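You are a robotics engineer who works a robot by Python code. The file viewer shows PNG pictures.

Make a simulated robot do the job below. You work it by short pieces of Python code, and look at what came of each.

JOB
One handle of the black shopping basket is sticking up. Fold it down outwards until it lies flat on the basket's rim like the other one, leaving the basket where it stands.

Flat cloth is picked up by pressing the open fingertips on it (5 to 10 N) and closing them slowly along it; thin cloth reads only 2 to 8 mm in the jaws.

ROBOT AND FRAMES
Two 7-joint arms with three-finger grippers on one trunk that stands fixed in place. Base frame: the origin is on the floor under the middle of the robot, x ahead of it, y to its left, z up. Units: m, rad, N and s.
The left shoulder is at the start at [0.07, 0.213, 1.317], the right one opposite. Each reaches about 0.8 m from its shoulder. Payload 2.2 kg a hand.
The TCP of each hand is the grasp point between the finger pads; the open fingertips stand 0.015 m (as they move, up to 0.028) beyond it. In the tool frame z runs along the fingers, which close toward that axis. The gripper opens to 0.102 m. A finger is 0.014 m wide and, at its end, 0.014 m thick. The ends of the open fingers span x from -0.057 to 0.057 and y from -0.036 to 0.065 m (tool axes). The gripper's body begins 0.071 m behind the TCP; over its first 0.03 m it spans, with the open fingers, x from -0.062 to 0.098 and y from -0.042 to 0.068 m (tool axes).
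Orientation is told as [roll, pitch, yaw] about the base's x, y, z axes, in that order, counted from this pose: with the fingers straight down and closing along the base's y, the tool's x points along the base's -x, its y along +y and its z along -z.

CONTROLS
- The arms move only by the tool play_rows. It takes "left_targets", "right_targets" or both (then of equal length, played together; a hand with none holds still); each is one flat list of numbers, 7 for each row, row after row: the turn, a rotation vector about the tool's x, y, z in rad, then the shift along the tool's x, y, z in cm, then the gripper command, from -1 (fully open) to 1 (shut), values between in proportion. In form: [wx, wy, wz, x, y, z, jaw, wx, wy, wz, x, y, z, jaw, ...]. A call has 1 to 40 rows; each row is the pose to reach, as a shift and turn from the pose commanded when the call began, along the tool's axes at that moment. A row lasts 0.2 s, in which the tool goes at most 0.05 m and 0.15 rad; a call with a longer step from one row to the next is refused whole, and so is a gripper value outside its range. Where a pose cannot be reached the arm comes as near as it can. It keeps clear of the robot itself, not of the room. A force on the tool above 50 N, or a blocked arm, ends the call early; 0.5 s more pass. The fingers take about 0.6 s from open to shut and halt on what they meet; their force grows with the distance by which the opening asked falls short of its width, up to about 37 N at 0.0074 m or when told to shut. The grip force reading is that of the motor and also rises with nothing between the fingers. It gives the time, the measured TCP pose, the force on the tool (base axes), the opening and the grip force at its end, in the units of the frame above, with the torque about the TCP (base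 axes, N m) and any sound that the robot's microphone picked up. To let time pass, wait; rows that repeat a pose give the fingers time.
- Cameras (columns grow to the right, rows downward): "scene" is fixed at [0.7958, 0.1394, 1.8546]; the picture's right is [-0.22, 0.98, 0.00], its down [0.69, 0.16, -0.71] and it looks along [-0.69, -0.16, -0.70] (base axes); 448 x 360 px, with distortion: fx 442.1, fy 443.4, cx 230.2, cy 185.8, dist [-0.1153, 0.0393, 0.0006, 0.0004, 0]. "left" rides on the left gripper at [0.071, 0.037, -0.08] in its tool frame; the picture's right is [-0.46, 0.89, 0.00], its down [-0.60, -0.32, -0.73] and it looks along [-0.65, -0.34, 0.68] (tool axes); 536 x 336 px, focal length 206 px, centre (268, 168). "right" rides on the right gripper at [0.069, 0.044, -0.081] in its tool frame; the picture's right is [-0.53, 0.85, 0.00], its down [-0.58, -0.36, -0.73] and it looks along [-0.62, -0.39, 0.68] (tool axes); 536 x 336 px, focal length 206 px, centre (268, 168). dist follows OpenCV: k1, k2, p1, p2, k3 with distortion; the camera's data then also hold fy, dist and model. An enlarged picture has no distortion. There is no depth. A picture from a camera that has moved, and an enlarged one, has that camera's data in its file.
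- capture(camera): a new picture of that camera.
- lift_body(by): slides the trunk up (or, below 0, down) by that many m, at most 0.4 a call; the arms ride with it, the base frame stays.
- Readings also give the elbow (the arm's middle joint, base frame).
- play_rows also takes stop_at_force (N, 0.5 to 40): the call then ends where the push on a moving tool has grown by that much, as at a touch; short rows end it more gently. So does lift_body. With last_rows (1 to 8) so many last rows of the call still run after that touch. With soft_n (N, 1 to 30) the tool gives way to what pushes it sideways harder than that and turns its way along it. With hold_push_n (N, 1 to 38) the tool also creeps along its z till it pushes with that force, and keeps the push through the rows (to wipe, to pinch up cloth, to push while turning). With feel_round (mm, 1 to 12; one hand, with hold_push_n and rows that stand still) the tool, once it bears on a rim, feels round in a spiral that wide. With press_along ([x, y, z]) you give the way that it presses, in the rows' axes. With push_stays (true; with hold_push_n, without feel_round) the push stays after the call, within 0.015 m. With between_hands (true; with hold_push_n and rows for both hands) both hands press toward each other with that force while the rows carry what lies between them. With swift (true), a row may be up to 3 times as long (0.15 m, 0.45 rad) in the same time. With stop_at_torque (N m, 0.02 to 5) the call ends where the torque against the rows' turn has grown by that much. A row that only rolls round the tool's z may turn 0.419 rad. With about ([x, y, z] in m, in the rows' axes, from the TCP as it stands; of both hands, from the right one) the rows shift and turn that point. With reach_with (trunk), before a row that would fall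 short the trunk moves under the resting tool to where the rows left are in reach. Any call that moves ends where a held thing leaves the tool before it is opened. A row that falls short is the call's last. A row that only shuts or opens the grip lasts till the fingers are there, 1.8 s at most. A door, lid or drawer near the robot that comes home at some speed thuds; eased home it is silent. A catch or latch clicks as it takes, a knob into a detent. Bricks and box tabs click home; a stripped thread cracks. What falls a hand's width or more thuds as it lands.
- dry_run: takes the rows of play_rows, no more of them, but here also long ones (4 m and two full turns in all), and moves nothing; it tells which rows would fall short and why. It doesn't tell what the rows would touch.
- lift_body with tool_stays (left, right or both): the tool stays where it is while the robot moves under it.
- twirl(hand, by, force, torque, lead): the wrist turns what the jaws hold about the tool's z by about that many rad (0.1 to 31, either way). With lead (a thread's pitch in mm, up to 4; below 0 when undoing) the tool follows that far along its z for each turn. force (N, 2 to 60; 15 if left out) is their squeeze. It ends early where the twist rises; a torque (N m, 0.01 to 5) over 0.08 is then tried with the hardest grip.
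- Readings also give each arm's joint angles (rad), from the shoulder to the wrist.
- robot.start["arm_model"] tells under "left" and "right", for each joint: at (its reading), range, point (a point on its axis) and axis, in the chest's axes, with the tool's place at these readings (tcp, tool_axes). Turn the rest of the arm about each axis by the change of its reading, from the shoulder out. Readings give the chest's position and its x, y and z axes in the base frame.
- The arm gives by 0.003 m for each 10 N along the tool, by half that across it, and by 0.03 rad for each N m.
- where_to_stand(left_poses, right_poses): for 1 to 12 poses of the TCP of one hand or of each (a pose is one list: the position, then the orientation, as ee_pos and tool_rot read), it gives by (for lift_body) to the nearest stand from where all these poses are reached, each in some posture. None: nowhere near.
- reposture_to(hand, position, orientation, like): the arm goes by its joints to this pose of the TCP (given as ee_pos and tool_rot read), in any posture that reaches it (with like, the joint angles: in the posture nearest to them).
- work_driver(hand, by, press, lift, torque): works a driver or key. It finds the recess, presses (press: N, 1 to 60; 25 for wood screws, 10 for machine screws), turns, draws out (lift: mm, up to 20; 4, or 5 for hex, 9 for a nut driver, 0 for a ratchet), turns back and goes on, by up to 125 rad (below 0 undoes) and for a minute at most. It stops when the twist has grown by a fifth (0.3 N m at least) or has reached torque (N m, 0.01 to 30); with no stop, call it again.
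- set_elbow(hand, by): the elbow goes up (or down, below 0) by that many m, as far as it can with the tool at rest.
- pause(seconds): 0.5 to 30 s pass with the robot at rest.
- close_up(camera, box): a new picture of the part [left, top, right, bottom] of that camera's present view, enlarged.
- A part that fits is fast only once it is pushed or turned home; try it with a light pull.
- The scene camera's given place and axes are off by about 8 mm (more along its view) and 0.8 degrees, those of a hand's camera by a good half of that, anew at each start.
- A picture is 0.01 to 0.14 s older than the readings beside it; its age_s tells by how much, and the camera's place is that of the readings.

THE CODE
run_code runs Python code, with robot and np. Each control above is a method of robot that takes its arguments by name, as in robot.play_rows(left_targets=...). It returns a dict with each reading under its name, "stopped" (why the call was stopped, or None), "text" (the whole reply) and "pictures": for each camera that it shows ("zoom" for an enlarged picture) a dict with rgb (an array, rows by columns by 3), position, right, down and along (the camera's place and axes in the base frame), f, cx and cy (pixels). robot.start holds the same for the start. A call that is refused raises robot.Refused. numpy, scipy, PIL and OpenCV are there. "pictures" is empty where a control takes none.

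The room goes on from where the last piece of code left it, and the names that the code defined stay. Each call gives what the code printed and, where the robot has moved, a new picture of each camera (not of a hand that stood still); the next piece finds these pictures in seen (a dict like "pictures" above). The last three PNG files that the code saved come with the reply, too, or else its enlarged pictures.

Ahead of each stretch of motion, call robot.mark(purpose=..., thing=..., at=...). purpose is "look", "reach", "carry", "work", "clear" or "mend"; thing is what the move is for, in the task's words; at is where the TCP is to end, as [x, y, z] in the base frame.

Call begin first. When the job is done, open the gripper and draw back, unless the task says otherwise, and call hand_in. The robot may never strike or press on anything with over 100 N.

Request:
begin()

```text
The code runs in /workdir/runs/start0.
time_s: 0.0
left_ee_pos: [0.3878, 0.1446, 1.413]
left_tool_rot: [0.0, -0.001, 0.001]
left_ft_force: [0.6, 0.8, 1.0]
left_moment: [0.0, -0.01, 0.01]
left_grip_width: 0.1001
left_grasp_force: 0.2
left_joint angles: [2.278, 0.604, -1.482, 1.593, -0.925, 2.007, -1.976]
left_elbow: [0.2678, 0.362, 1.4926]
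right_ee_pos: [0.2692, -0.0981, 1.4112]
right_tool_rot: [0.004, 0.0, -0.002]
right_ft_force: [-0.3, 0.8, 0.2]
right_moment: [-0.01, 0.05, 0.01]
right_grip_width: 0.0996
right_grasp_force: 0.1
right_joint angles: [2.293, 0.56, -1.234, 1.904, -0.691, 1.941, -1.506]
right_elbow: [0.2659, -0.351, 1.5014]
trunk travel left (down, up): [-0.854, 0.086]
chest position: [0.0, -0.0003, 1.3164]
chest axes: [[1.0, 0.0, 0.0], [0.0, 1.0, 0.0], [0.0, 0.0, 1.0]]
at 0 s; pictures: scene, right, left
```

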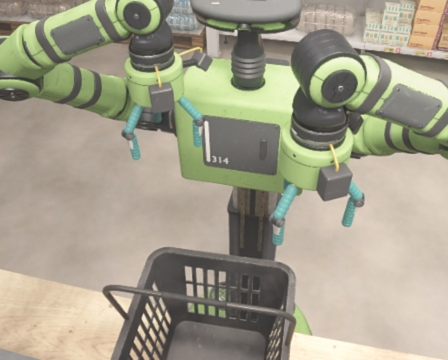

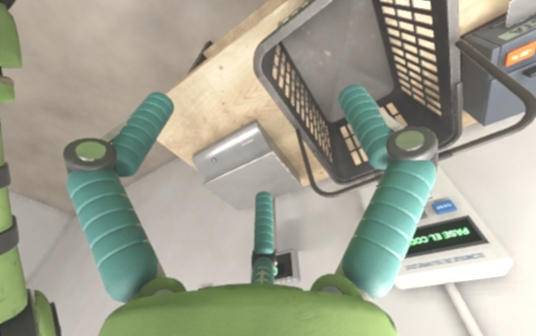

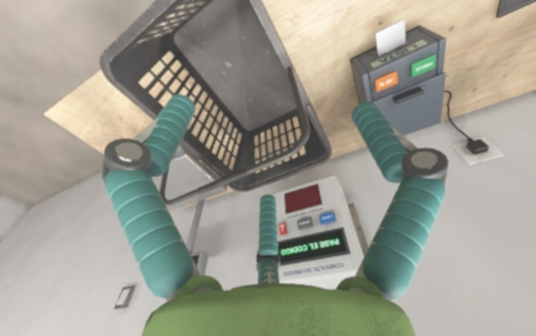

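```python
from PIL import Image
import cv2
P0=robot.start['pictures']
for k,v in P0.items():
    print(k,{a:(np.round(b,4).tolist() if not isinstance(b,str) else b) for a,b in v.items() if a!='rgb'})
print(robot.start.keys())
print(robot.start['arm_model'])
for k in P0:
    im=Image.fromarray(np.array(P0[k]['rgb']).astype(np.uint8))
    im.resize((im.width*3,im.height*3),Image.LANCZOS).save(k+'0.png')
```

```text
scene {'position': [0.7958, 0.1394, 1.8546], 'right': [-0.2214, 0.9752, 0.0], 'down': [0.6858, 0.1557, -0.711], 'along': [-0.6933, -0.1574, -0.7032], 'f': 442.1, 'cx': 230.2, 'cy': 185.8, 'fy': 443.4, 'dist': [-0.1153, 0.0393, 0.0006, 0.0004, 0.0], 'model': 'radial', 'age_s': 0.095}
right {'position': [0.1986, -0.0551, 1.4936], 'right': [0.5358, 0.8444, 0.0022], 'down': [0.5748, -0.3666, 0.7316], 'along': [0.6185, -0.3908, -0.6817], 'f': 206.5, 'cx': 268.0, 'cy': 168.0, 'age_s': 0.105}
left {'position': [0.3163, 0.1814, 1.4896], 'right': [0.4648, 0.8854, 0.0009], 'down': [0.6042, -0.3178, 0.7307], 'along': [0.6473, -0.3391, -0.6827], 'f': 206.5, 'cx': 268.0, 'cy': 168.0, 'age_s': 0.109}
dict_keys(['stopped', 'text', 'time_s', 'left_ee_pos', 'left_tool_rot', 'left_ft_force', 'left_moment', 'left_grip_width', 'left_grasp_force', 'left_joint angles', 'left_elbow', 'right_ee_pos', 'right_tool_rot', 'right_ft_force', 'right_moment', 'right_grip_width', 'right_grasp_force', 'right_joint angles', 'right_elbow', 'trunk travel left (down, up)', 'chest position', 'chest axes', 'pictures', 'arm_model'])
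{'left': {'at': [2.27818, 0.60406, -1.48126, 1.59331, -0.9259, 2.00783, -1.97641], 'range': [[-1.15192, 2.96706], [-0.40143, 2.56563], [-2.56563, 2.56563], [0.03491, 2.51327], [-2.86234, 2.86234], [-2.00713, 2.00713], [-3.00197, 3.00197]], 'point': [[0.07, 0.1462, 0.0], [0.07, 0.2133, 0.0], [0.1266, 0.2647, 0.0484], [0.2694, 0.3611, 0.1738], [0.3194, 0.3027, 0.2272], [0.3871, 0.1451, 0.3074], [0.3871, 0.1451, 0.2524]], 'axis': [[0.0, -1.0, 0.0], [-0.6499, 0.0, 0.76], [-0.6255, -0.568, -0.5349], [0.6859, -0.0736, -0.724], [-0.3577, 0.8323, -0.4235], [0.9188, 0.3948, -0.0001], [-0.0001, 0.0003, 1.0]], 'slides': [False, False, False, False, False, False, False], 'tcp': [0.3872, 0.1451, 0.0939], 'tool_axes': [[-1.0, -0.0002, -0.0001], [-0.0002, 1.0, -0.0003], [0.0001, -0.0003, -1.0]]}, 'right': {'at': [2.29249, 0.5599, -1.23342, 1.90381, -0.69115, 1.9415, -1.50692], 'range': [[-1.15192, 2.96706], [-0.40143, 2.56563], [-2.56563, 2.56563], [0.03491, 2.51327], [-2.86234, 2.86234], [-2.00713, 2.00713], [-3.00197, 3.00197]], 'point': [[0.07, -0.1462, 0.0], [0.07, -0.2133, 0.0], [0.1276, -0.2613, 0.0506], [0.2664, -0.3505, 0.1855], [0.2799, -0.2746, 0.2386], [0.2687, -0.0987, 0.3077], [0.2688, -0.0986, 0.2527]], 'axis': [[0.0, -1.0, 0.0], [0.6607, 0.0, -0.7507], [0.636, -0.5312, 0.5597], [-0.7554, -0.2804, 0.5923], [-0.0589, 0.9292, 0.3648], [-0.998, -0.0626, -0.0016], [0.0014, 0.0028, -1.0]], 'slides': [False, False, False, False, False, False, False], 'tcp': [0.269, -0.0981, 0.0942], 'tool_axes': [[-1.0, 0.0012, -0.0014], [0.0012, 1.0, 0.0028], [0.0014, 0.0028, -1.0]]}}
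at 0 s; pictures: scene0.png, right0.png, left0.png
```

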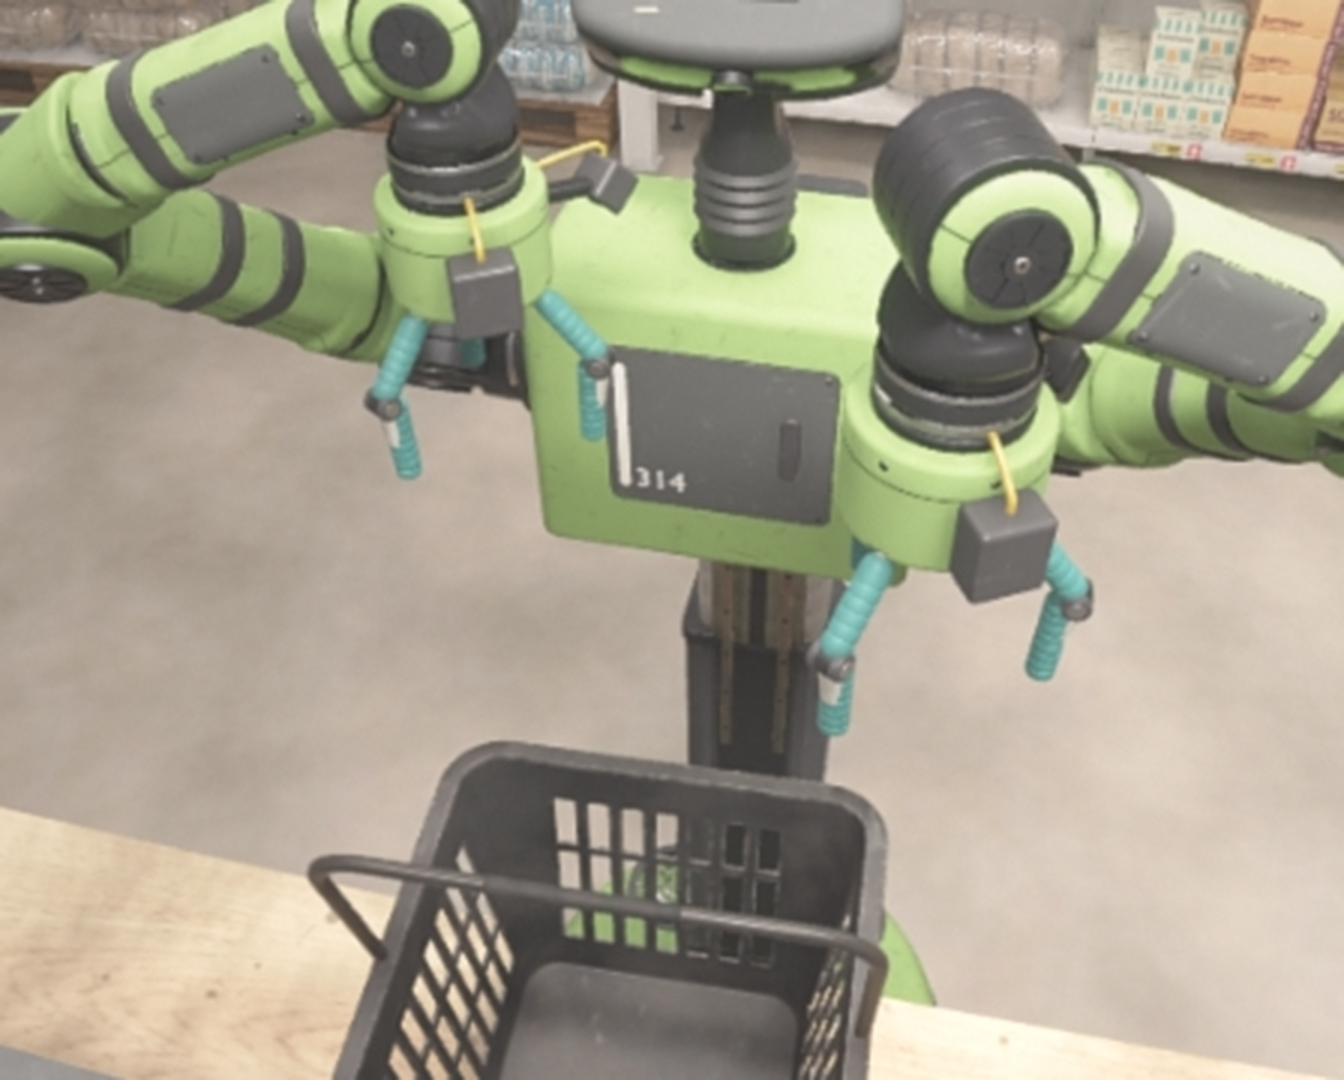

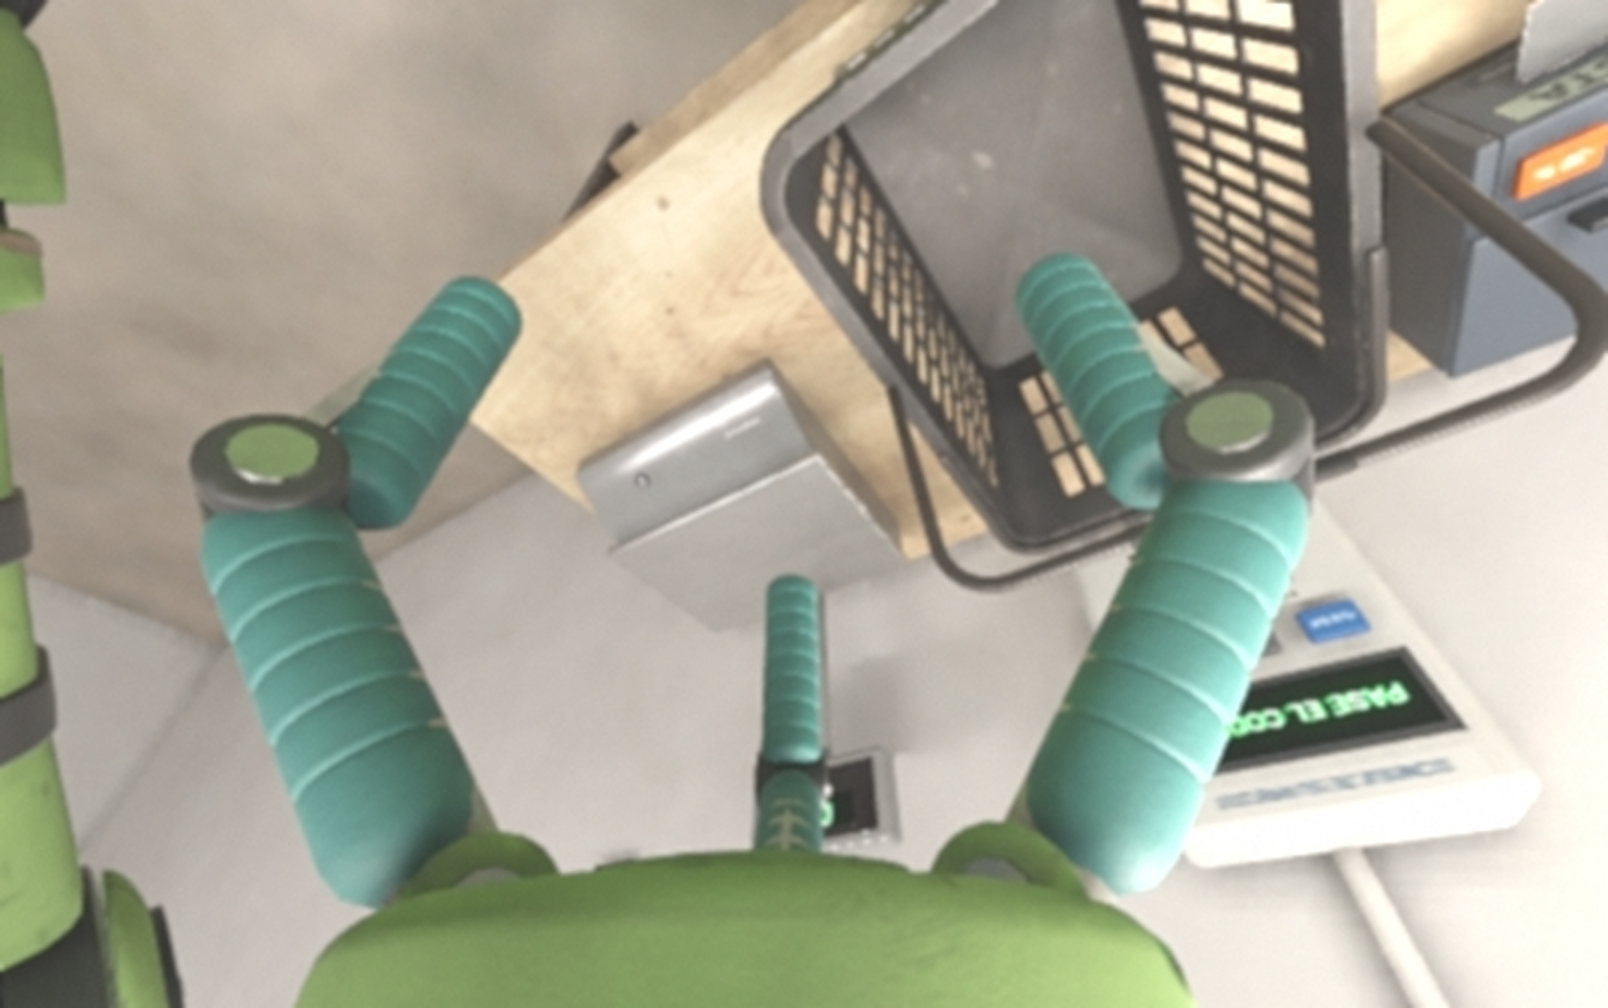

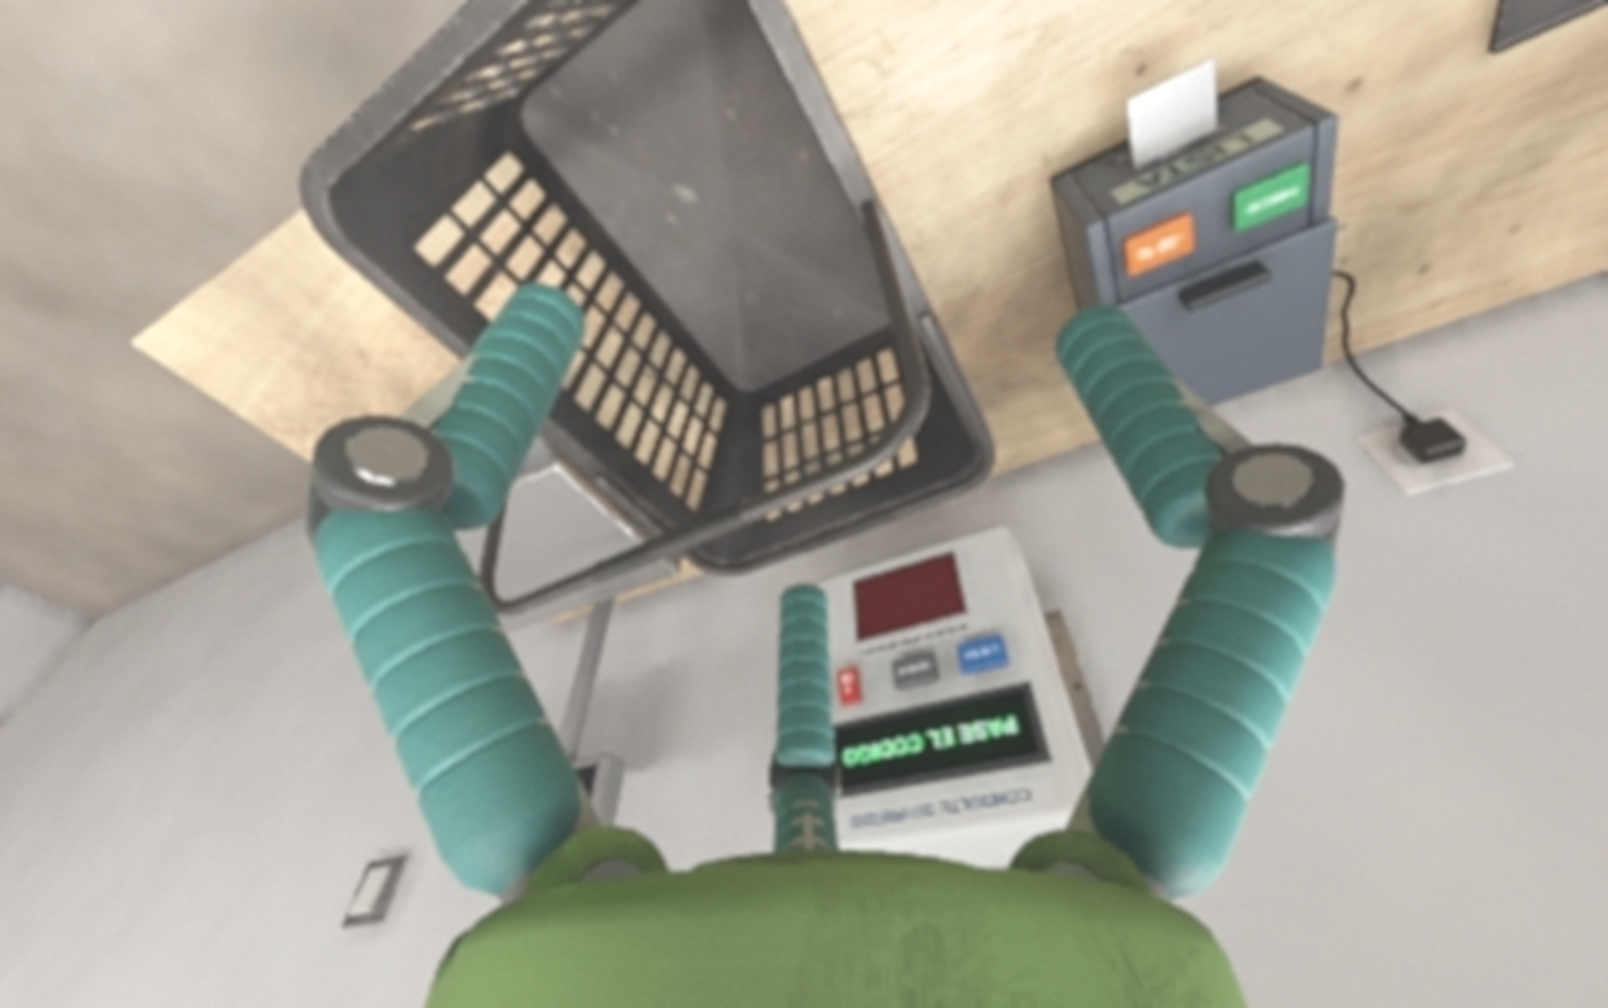

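```python
Z={}
def zoom(cam,box,name):
    r=robot.close_up(camera=cam,box=box)
    p=r['pictures']['zoom']; Z[name]=p
    print(name,np.array(p['rgb']).shape,{a:(np.round(b,4).tolist() if not isinstance(b,str) else b) for a,b in p.items() if a!='rgb'})
    Image.fromarray(np.array(p['rgb']).astype(np.uint8)).save(name+'.png')
    return p
zoom('scene',[90,230,310,360],'zs')
zoom('right',[240,0,536,210],'zr')
zoom('left',[90,0,350,220],'zl')
```

```text
zs (358, 448, 3) {'position': [0.7958, 0.1394, 1.8546], 'right': [-0.2214, 0.9752, 0.0], 'down': [0.6858, 0.1557, -0.711], 'along': [-0.6933, -0.1574, -0.7032], 'f': 877.3, 'cx': 286.3, 'cy': -31.3, 'age_s': 0.095}
zr (336, 536, 3) {'position': [0.1986, -0.0551, 1.4936], 'right': [0.5358, 0.8444, 0.0022], 'down': [0.5748, -0.3666, 0.7316], 'along': [0.6185, -0.3908, -0.6817], 'f': 330.4, 'cx': 107.2, 'cy': 268.8, 'age_s': 0.105}
zl (336, 536, 3) {'position': [0.3163, 0.1814, 1.4896], 'right': [0.4648, 0.8854, 0.0009], 'down': [0.6042, -0.3178, 0.7307], 'along': [0.6473, -0.3391, -0.6827], 'f': 315.4, 'cx': 341.3, 'cy': 256.6, 'age_s': 0.109}
at 0 s; pictures: zs.png, zr.png, zl.png
```

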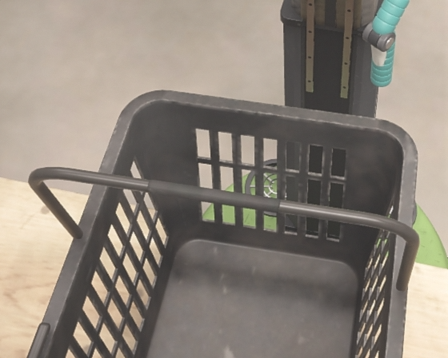

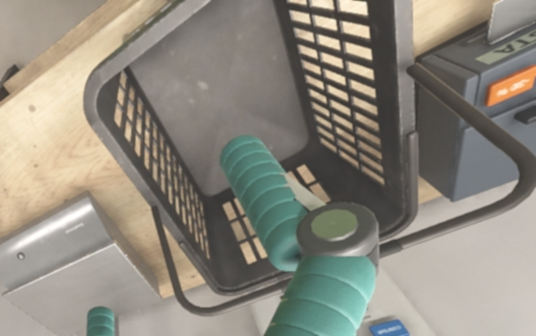

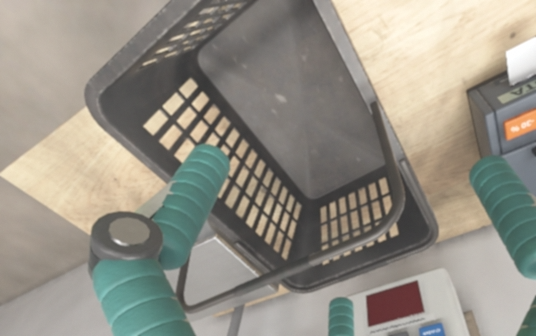

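```python
def big(name,s=3):
    im=Image.fromarray(np.array(Z[name]['rgb']).astype(np.uint8))
    im.resize((im.width*s,im.height*s),Image.BICUBIC).save(name+'_b.png')
for n in ['zs','zr','zl']: big(n)
```

```text
at 0 s; pictures: zs_b.png, zr_b.png, zl_b.png
```

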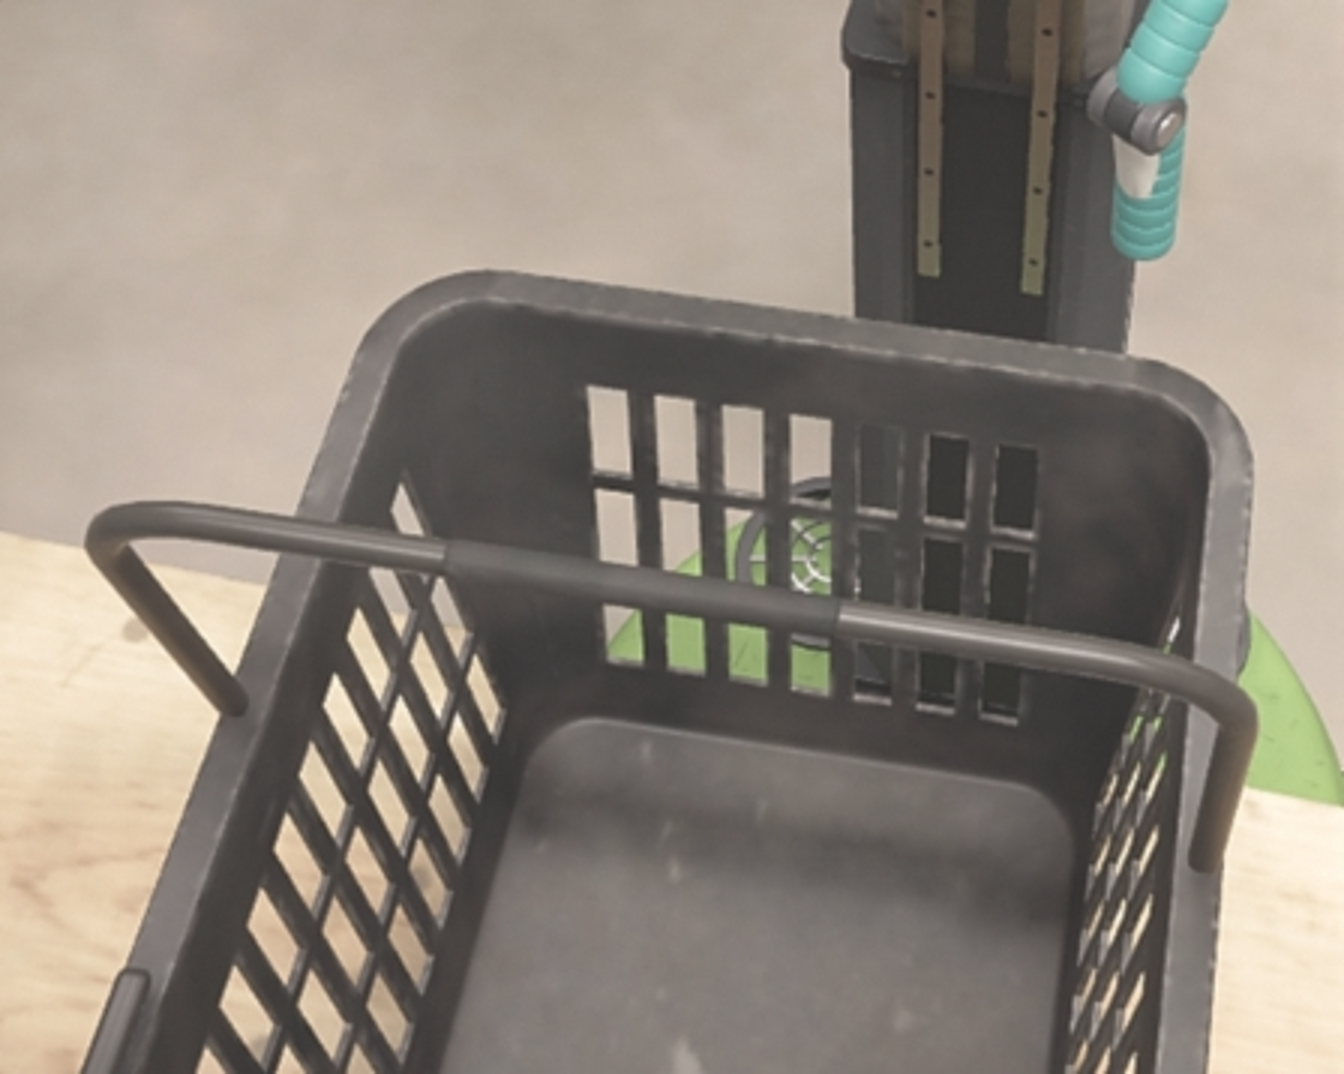

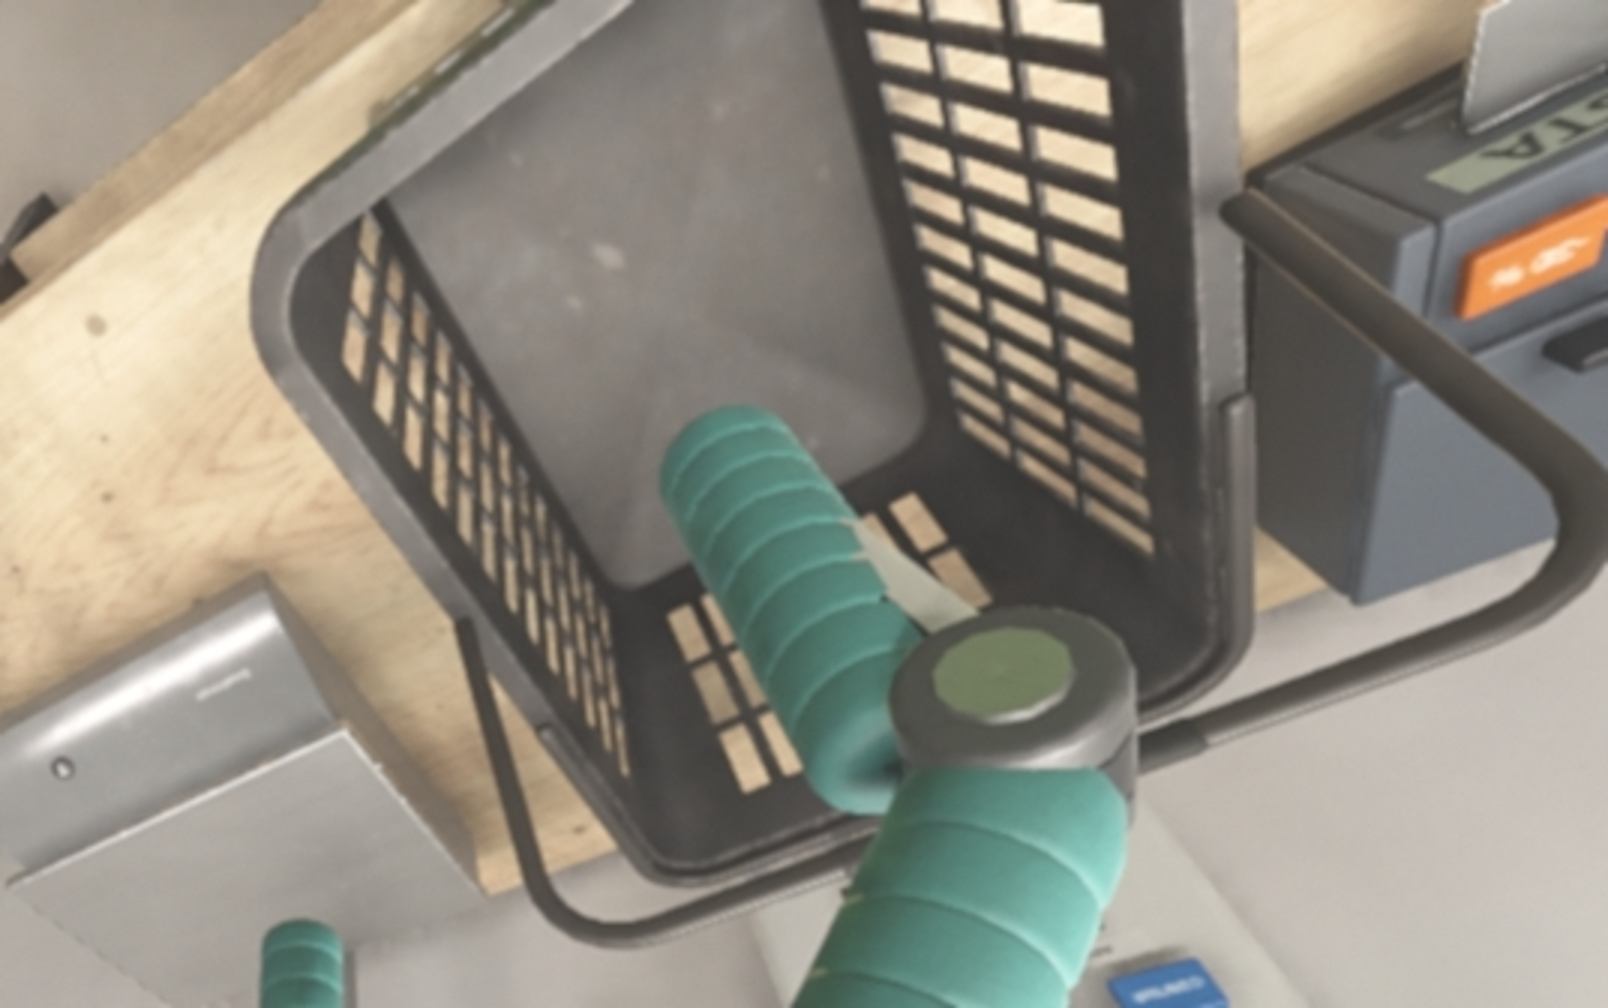

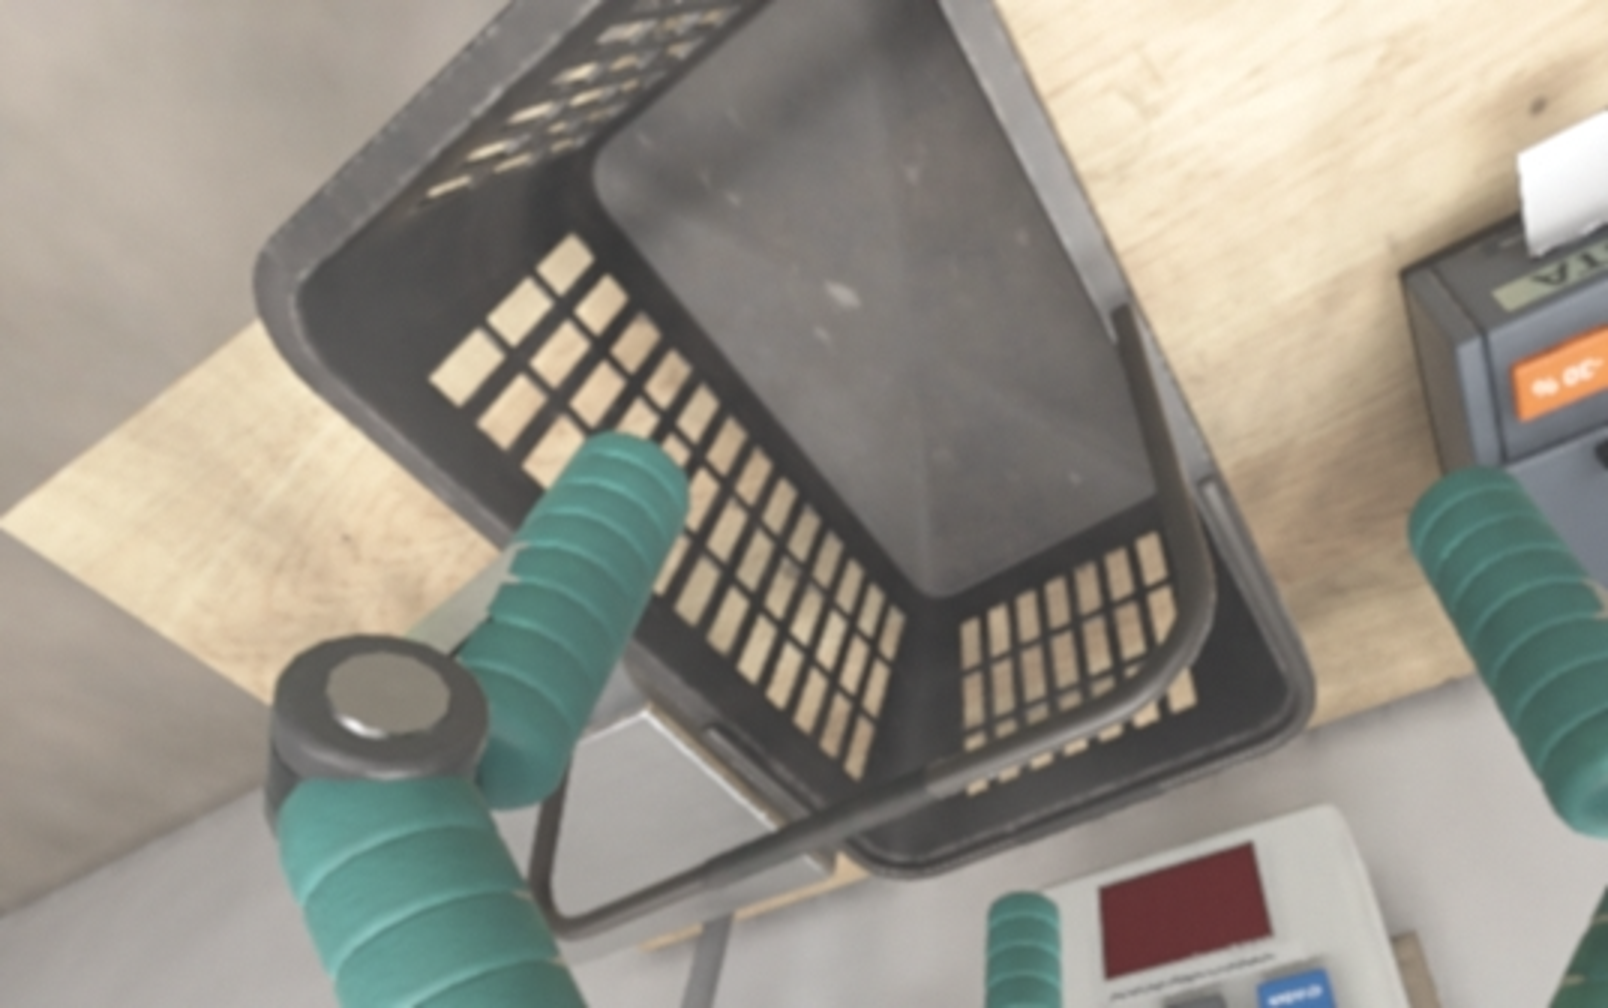

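```python
def ray(p,u,v,s=1):
    u=(u+0.5)/s-0.5; v=(v+0.5)/s-0.5
    d=np.array(p['along'])+np.array(p['right'])*(u-p['cx'])/p['f']+np.array(p['down'])*(v-p['cy'])/p.get('fy',p['f'])
    return np.array(p['position']),d/np.linalg.norm(d)
def tri(obs,s=3):
    A=np.zeros((3,3));b=np.zeros(3);R=[]
    for n,(u,v) in obs.items():
        o,d=ray(Z[n],u,v,s);M=np.eye(3)-np.outer(d,d);A+=M;b+=M@o;R.append((o,M))
    x=np.linalg.solve(A,b)
    return x,[round(float(np.linalg.norm(M@(x-o))),4) for o,M in R]
def proj(p,X,s=1):
    d=np.array(X)-np.array(p['position'])
    z=d@np.array(p['along'])
    u=p['cx']+p['f']*(d@np.array(p['right']))/z; v=p['cy']+p.get('fy',p['f'])*(d@np.array(p['down']))/z
    return np.stack([(u+.5)*s-.5,(v+.5)*s-.5],-1)
def onz(n,u,v,z,s=3):
    o,d=ray(Z[n],u,v,s);return o+d*(z-o[2])/d[2]
pts={'npL':{'zs':(1205,865),'zr':(1235,210),'zl':(1122,312)},
'npR':{'zs':(235,705),'zr':(462,622)},
'fpR':{'zs':(135,975),'zr':(545,732),'zl':(712,732)},
'fpL':{'zr':(1240,400),'zl':(1208,485)},
'gL':{'zs':(838,620),'zr':(1202,738),'zl':(925,783)},
'gR':{'zs':(445,557),'zl':(705,875)},
'speck':{'zs':(685,1058),'zr':(607,256),'zl':(842,293)}}
X={}
for k,o in pts.items():
    X[k],e=tri(o);print(k,X[k].round(4),e)
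zr=X['npL'][2]-0.005
for u,v in [(500,270),(800,312),(1130,357),(490,300),(800,345),(1130,390),(340,390),(1250,480)]:
    print((u,v),onz('zs',u,v,zr).round(4))
```

```text
npL [0.4479 0.1504 1.1342] [0.0107, 0.0095, 0.0059]
npR [ 0.4552 -0.1373  1.1322] [0.0075, 0.0075]
fpR [ 0.5422 -0.1304  1.1335] [0.0071, 0.0102, 0.0084]
fpL [0.5416 0.1532 1.116 ] [0.0038, 0.0038]
gL [0.4851 0.0567 1.2972] [0.007, 0.0077, 0.0034]
gR [ 0.4895 -0.0304  1.3021] [0.0018, 0.0018]
speck [ 0.4471 -0.0139  0.9063] [0.0107, 0.0119, 0.0091]
(500, 270) [ 0.2812 -0.1044  1.1292]
(800, 312) [2.7560e-01 5.0000e-04 1.1292e+00]
(1130, 357) [0.2691 0.1124 1.1292]
(490, 300) [ 0.2941 -0.1037  1.1292]
(800, 345) [0.2888 0.0037 1.1292]
(1130, 390) [0.2823 0.1144 1.1292]
(340, 390) [ 0.3401 -0.1403  1.1292]
(1250, 480) [0.3081 0.1572 1.1292]
at 0 s; pictures: none, as the robot has not moved
```

```python
zoom('scene',[110,85,220,173],'sR'); zoom('scene',[262,165,372,253],'sL')
zoom('scene',[160,40,320,200],'sC')
for n in ['sR','sL','sC']: big(n)
```

```text
sR (358, 448, 3) {'position': [0.7958, 0.1394, 1.8546], 'right': [-0.2214, 0.9752, 0.0], 'down': [0.6858, 0.1557, -0.711], 'along': [-0.6933, -0.1574, -0.7032], 'f': 1771.1, 'cx': 488.6, 'cy': 409.1, 'age_s': 0.095}
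sL (358, 448, 3) {'position': [0.7958, 0.1394, 1.8546], 'right': [-0.2214, 0.9752, 0.0], 'down': [0.6858, 0.1557, -0.711], 'along': [-0.6933, -0.1574, -0.7032], 'f': 1768.3, 'cx': -127.4, 'cy': 85.3, 'age_s': 0.095}
sC (358, 448, 3) {'position': [0.7958, 0.1394, 1.8546], 'right': [-0.2214, 0.9752, 0.0], 'down': [0.6858, 0.1557, -0.711], 'along': [-0.6933, -0.1574, -0.7032], 'f': 977.3, 'cx': 201.8, 'cy': 326.9, 'age_s': 0.095}
at 0 s; pictures: sR_b.png, sL_b.png, sC_b.png
```

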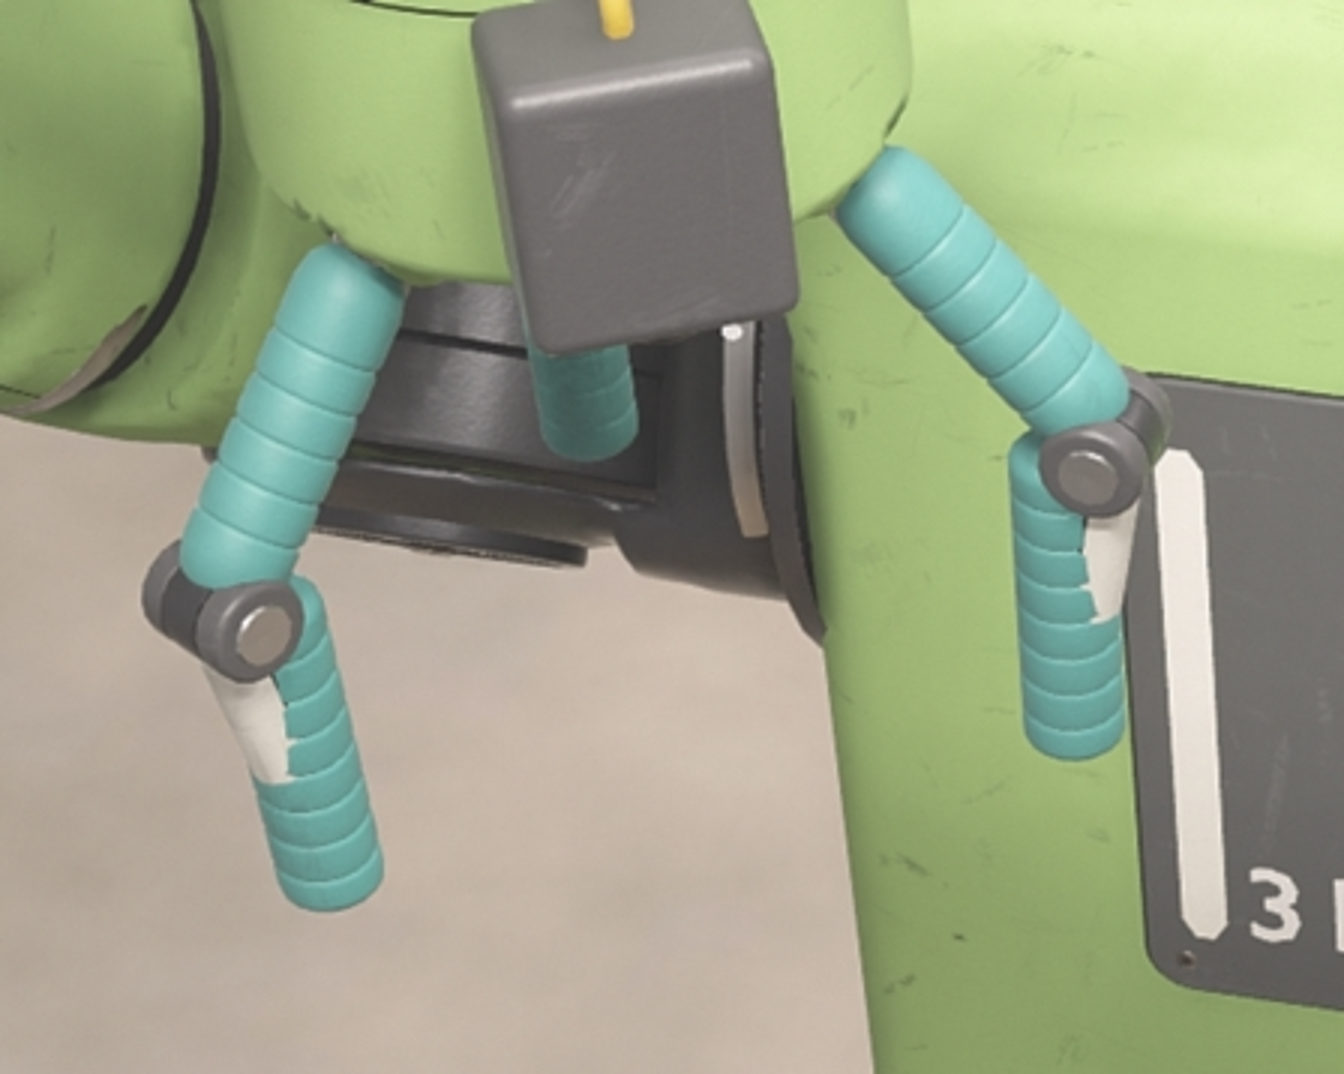

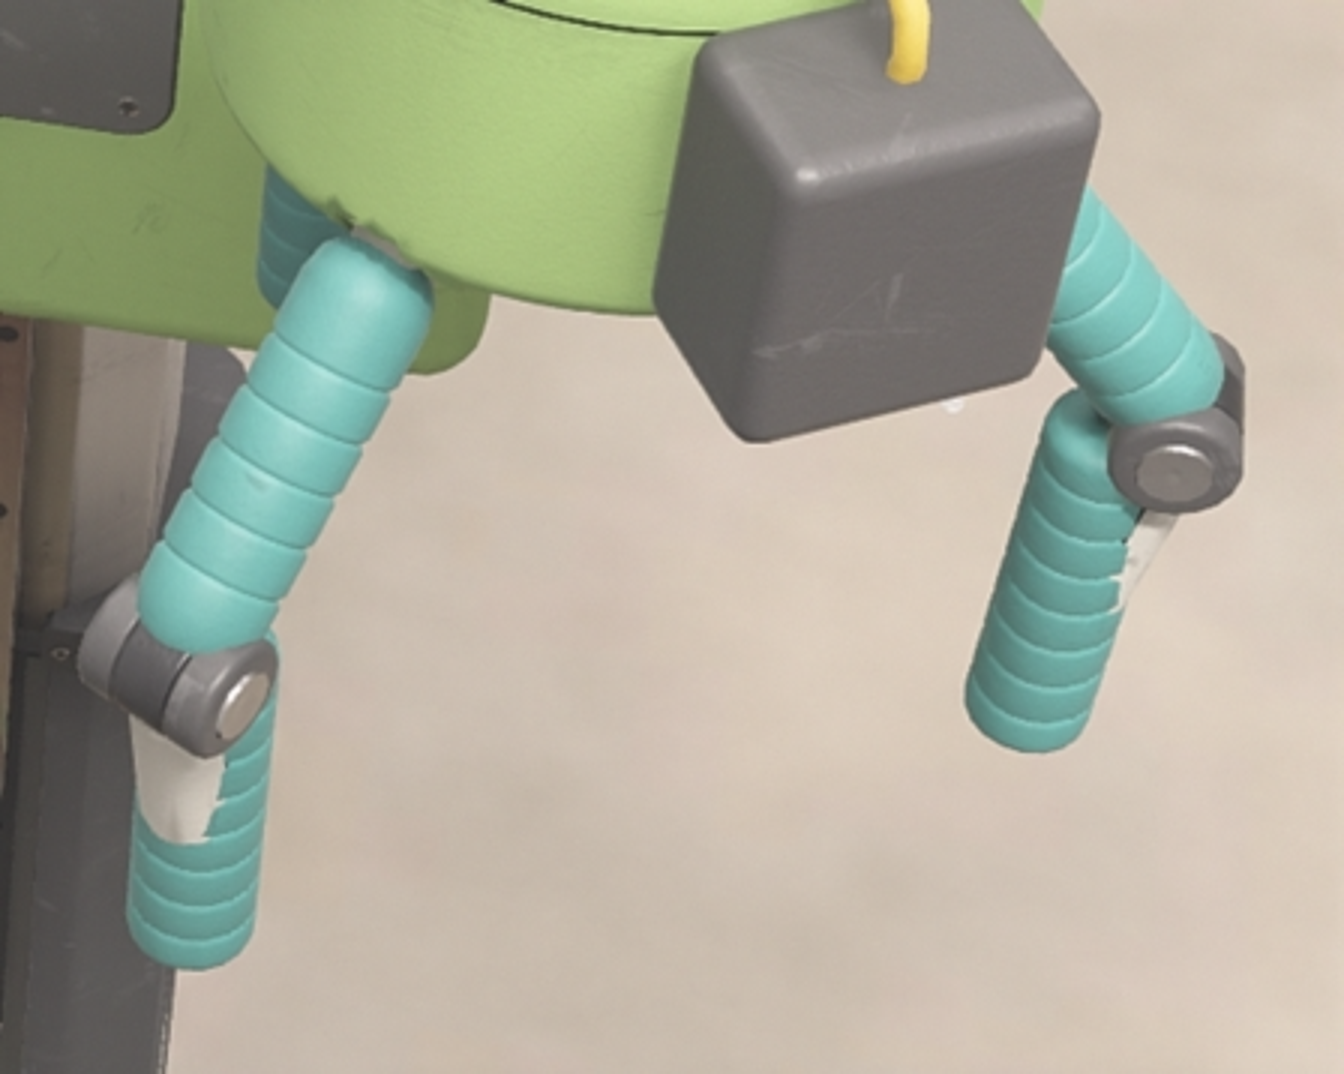

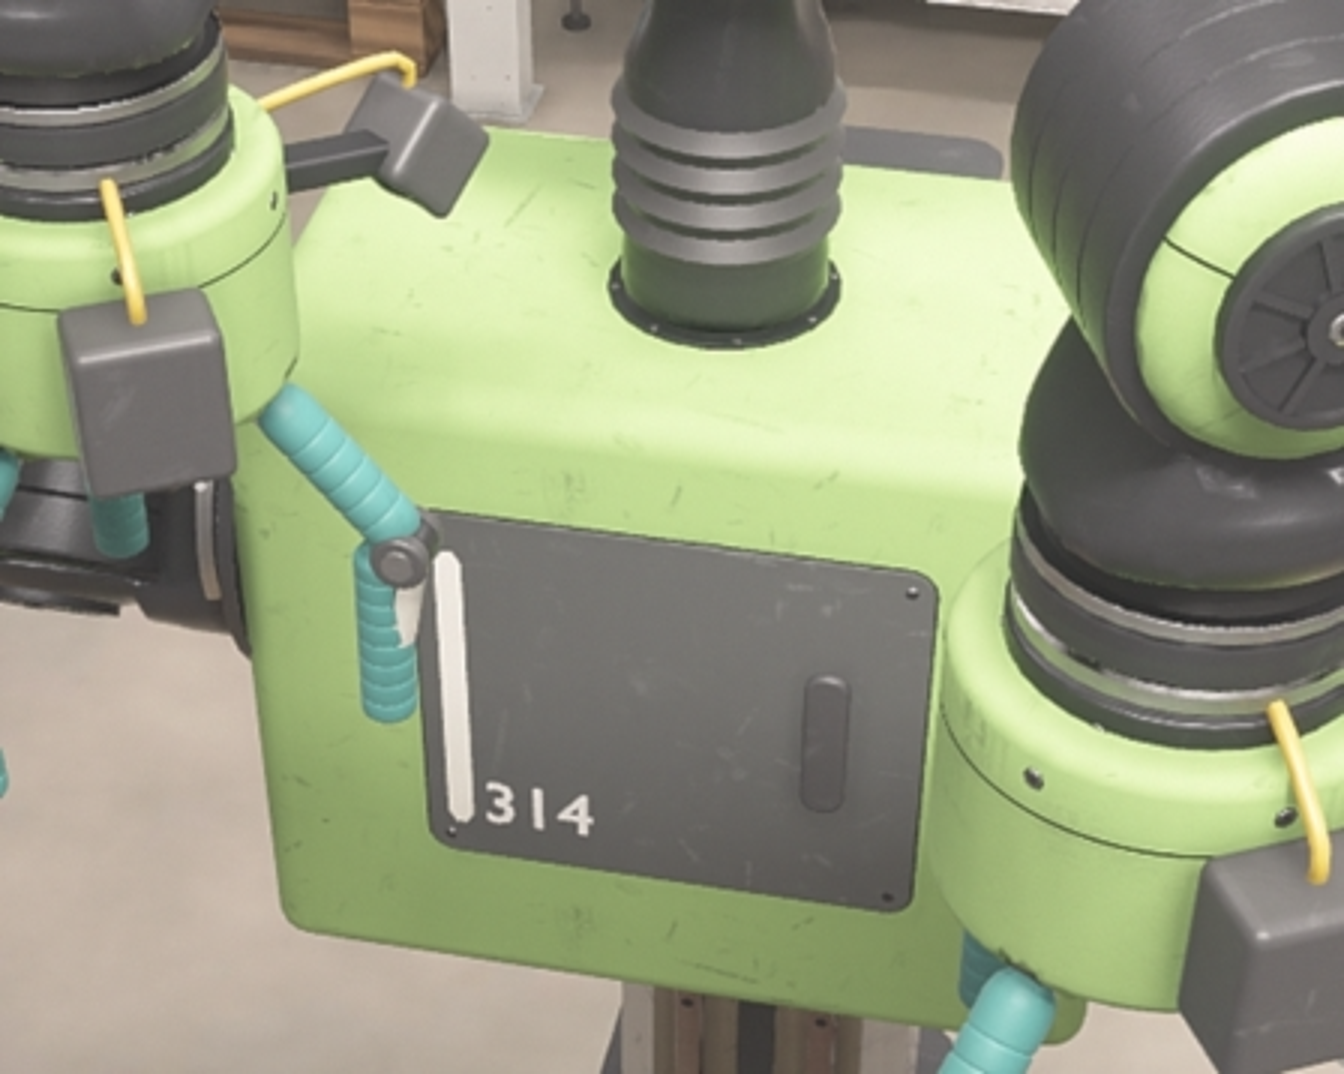

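```python
zoom('right',[410,25,520,100],'rP'); zoom('right',[275,120,395,200],'rQ')
zoom('left',[205,120,340,205],'lF')
for n in ['rP','rQ','lF']: big(n)
```

```text
rP (336, 536, 3) {'position': [0.1986, -0.0551, 1.4936], 'right': [0.5358, 0.8444, 0.0022], 'down': [0.5748, -0.3666, 0.7316], 'along': [0.6185, -0.3908, -0.6817], 'f': 925.0, 'cx': -614.6, 'cy': 640.6, 'age_s': 0.105}
rQ (336, 536, 3) {'position': [0.1986, -0.0551, 1.4936], 'right': [0.5358, 0.8444, 0.0022], 'down': [0.5748, -0.3666, 0.7316], 'along': [0.6185, -0.3908, -0.6817], 'f': 867.2, 'cx': -13.4, 'cy': 201.6, 'age_s': 0.105}
lF (336, 536, 3) {'position': [0.3163, 0.1814, 1.4896], 'right': [0.4648, 0.8854, 0.0009], 'down': [0.6042, -0.3178, 0.7307], 'along': [0.6473, -0.3391, -0.6827], 'f': 816.2, 'cx': 250.2, 'cy': 189.7, 'age_s': 0.109}
at 0 s; pictures: rP_b.png, rQ_b.png, lF_b.png
```

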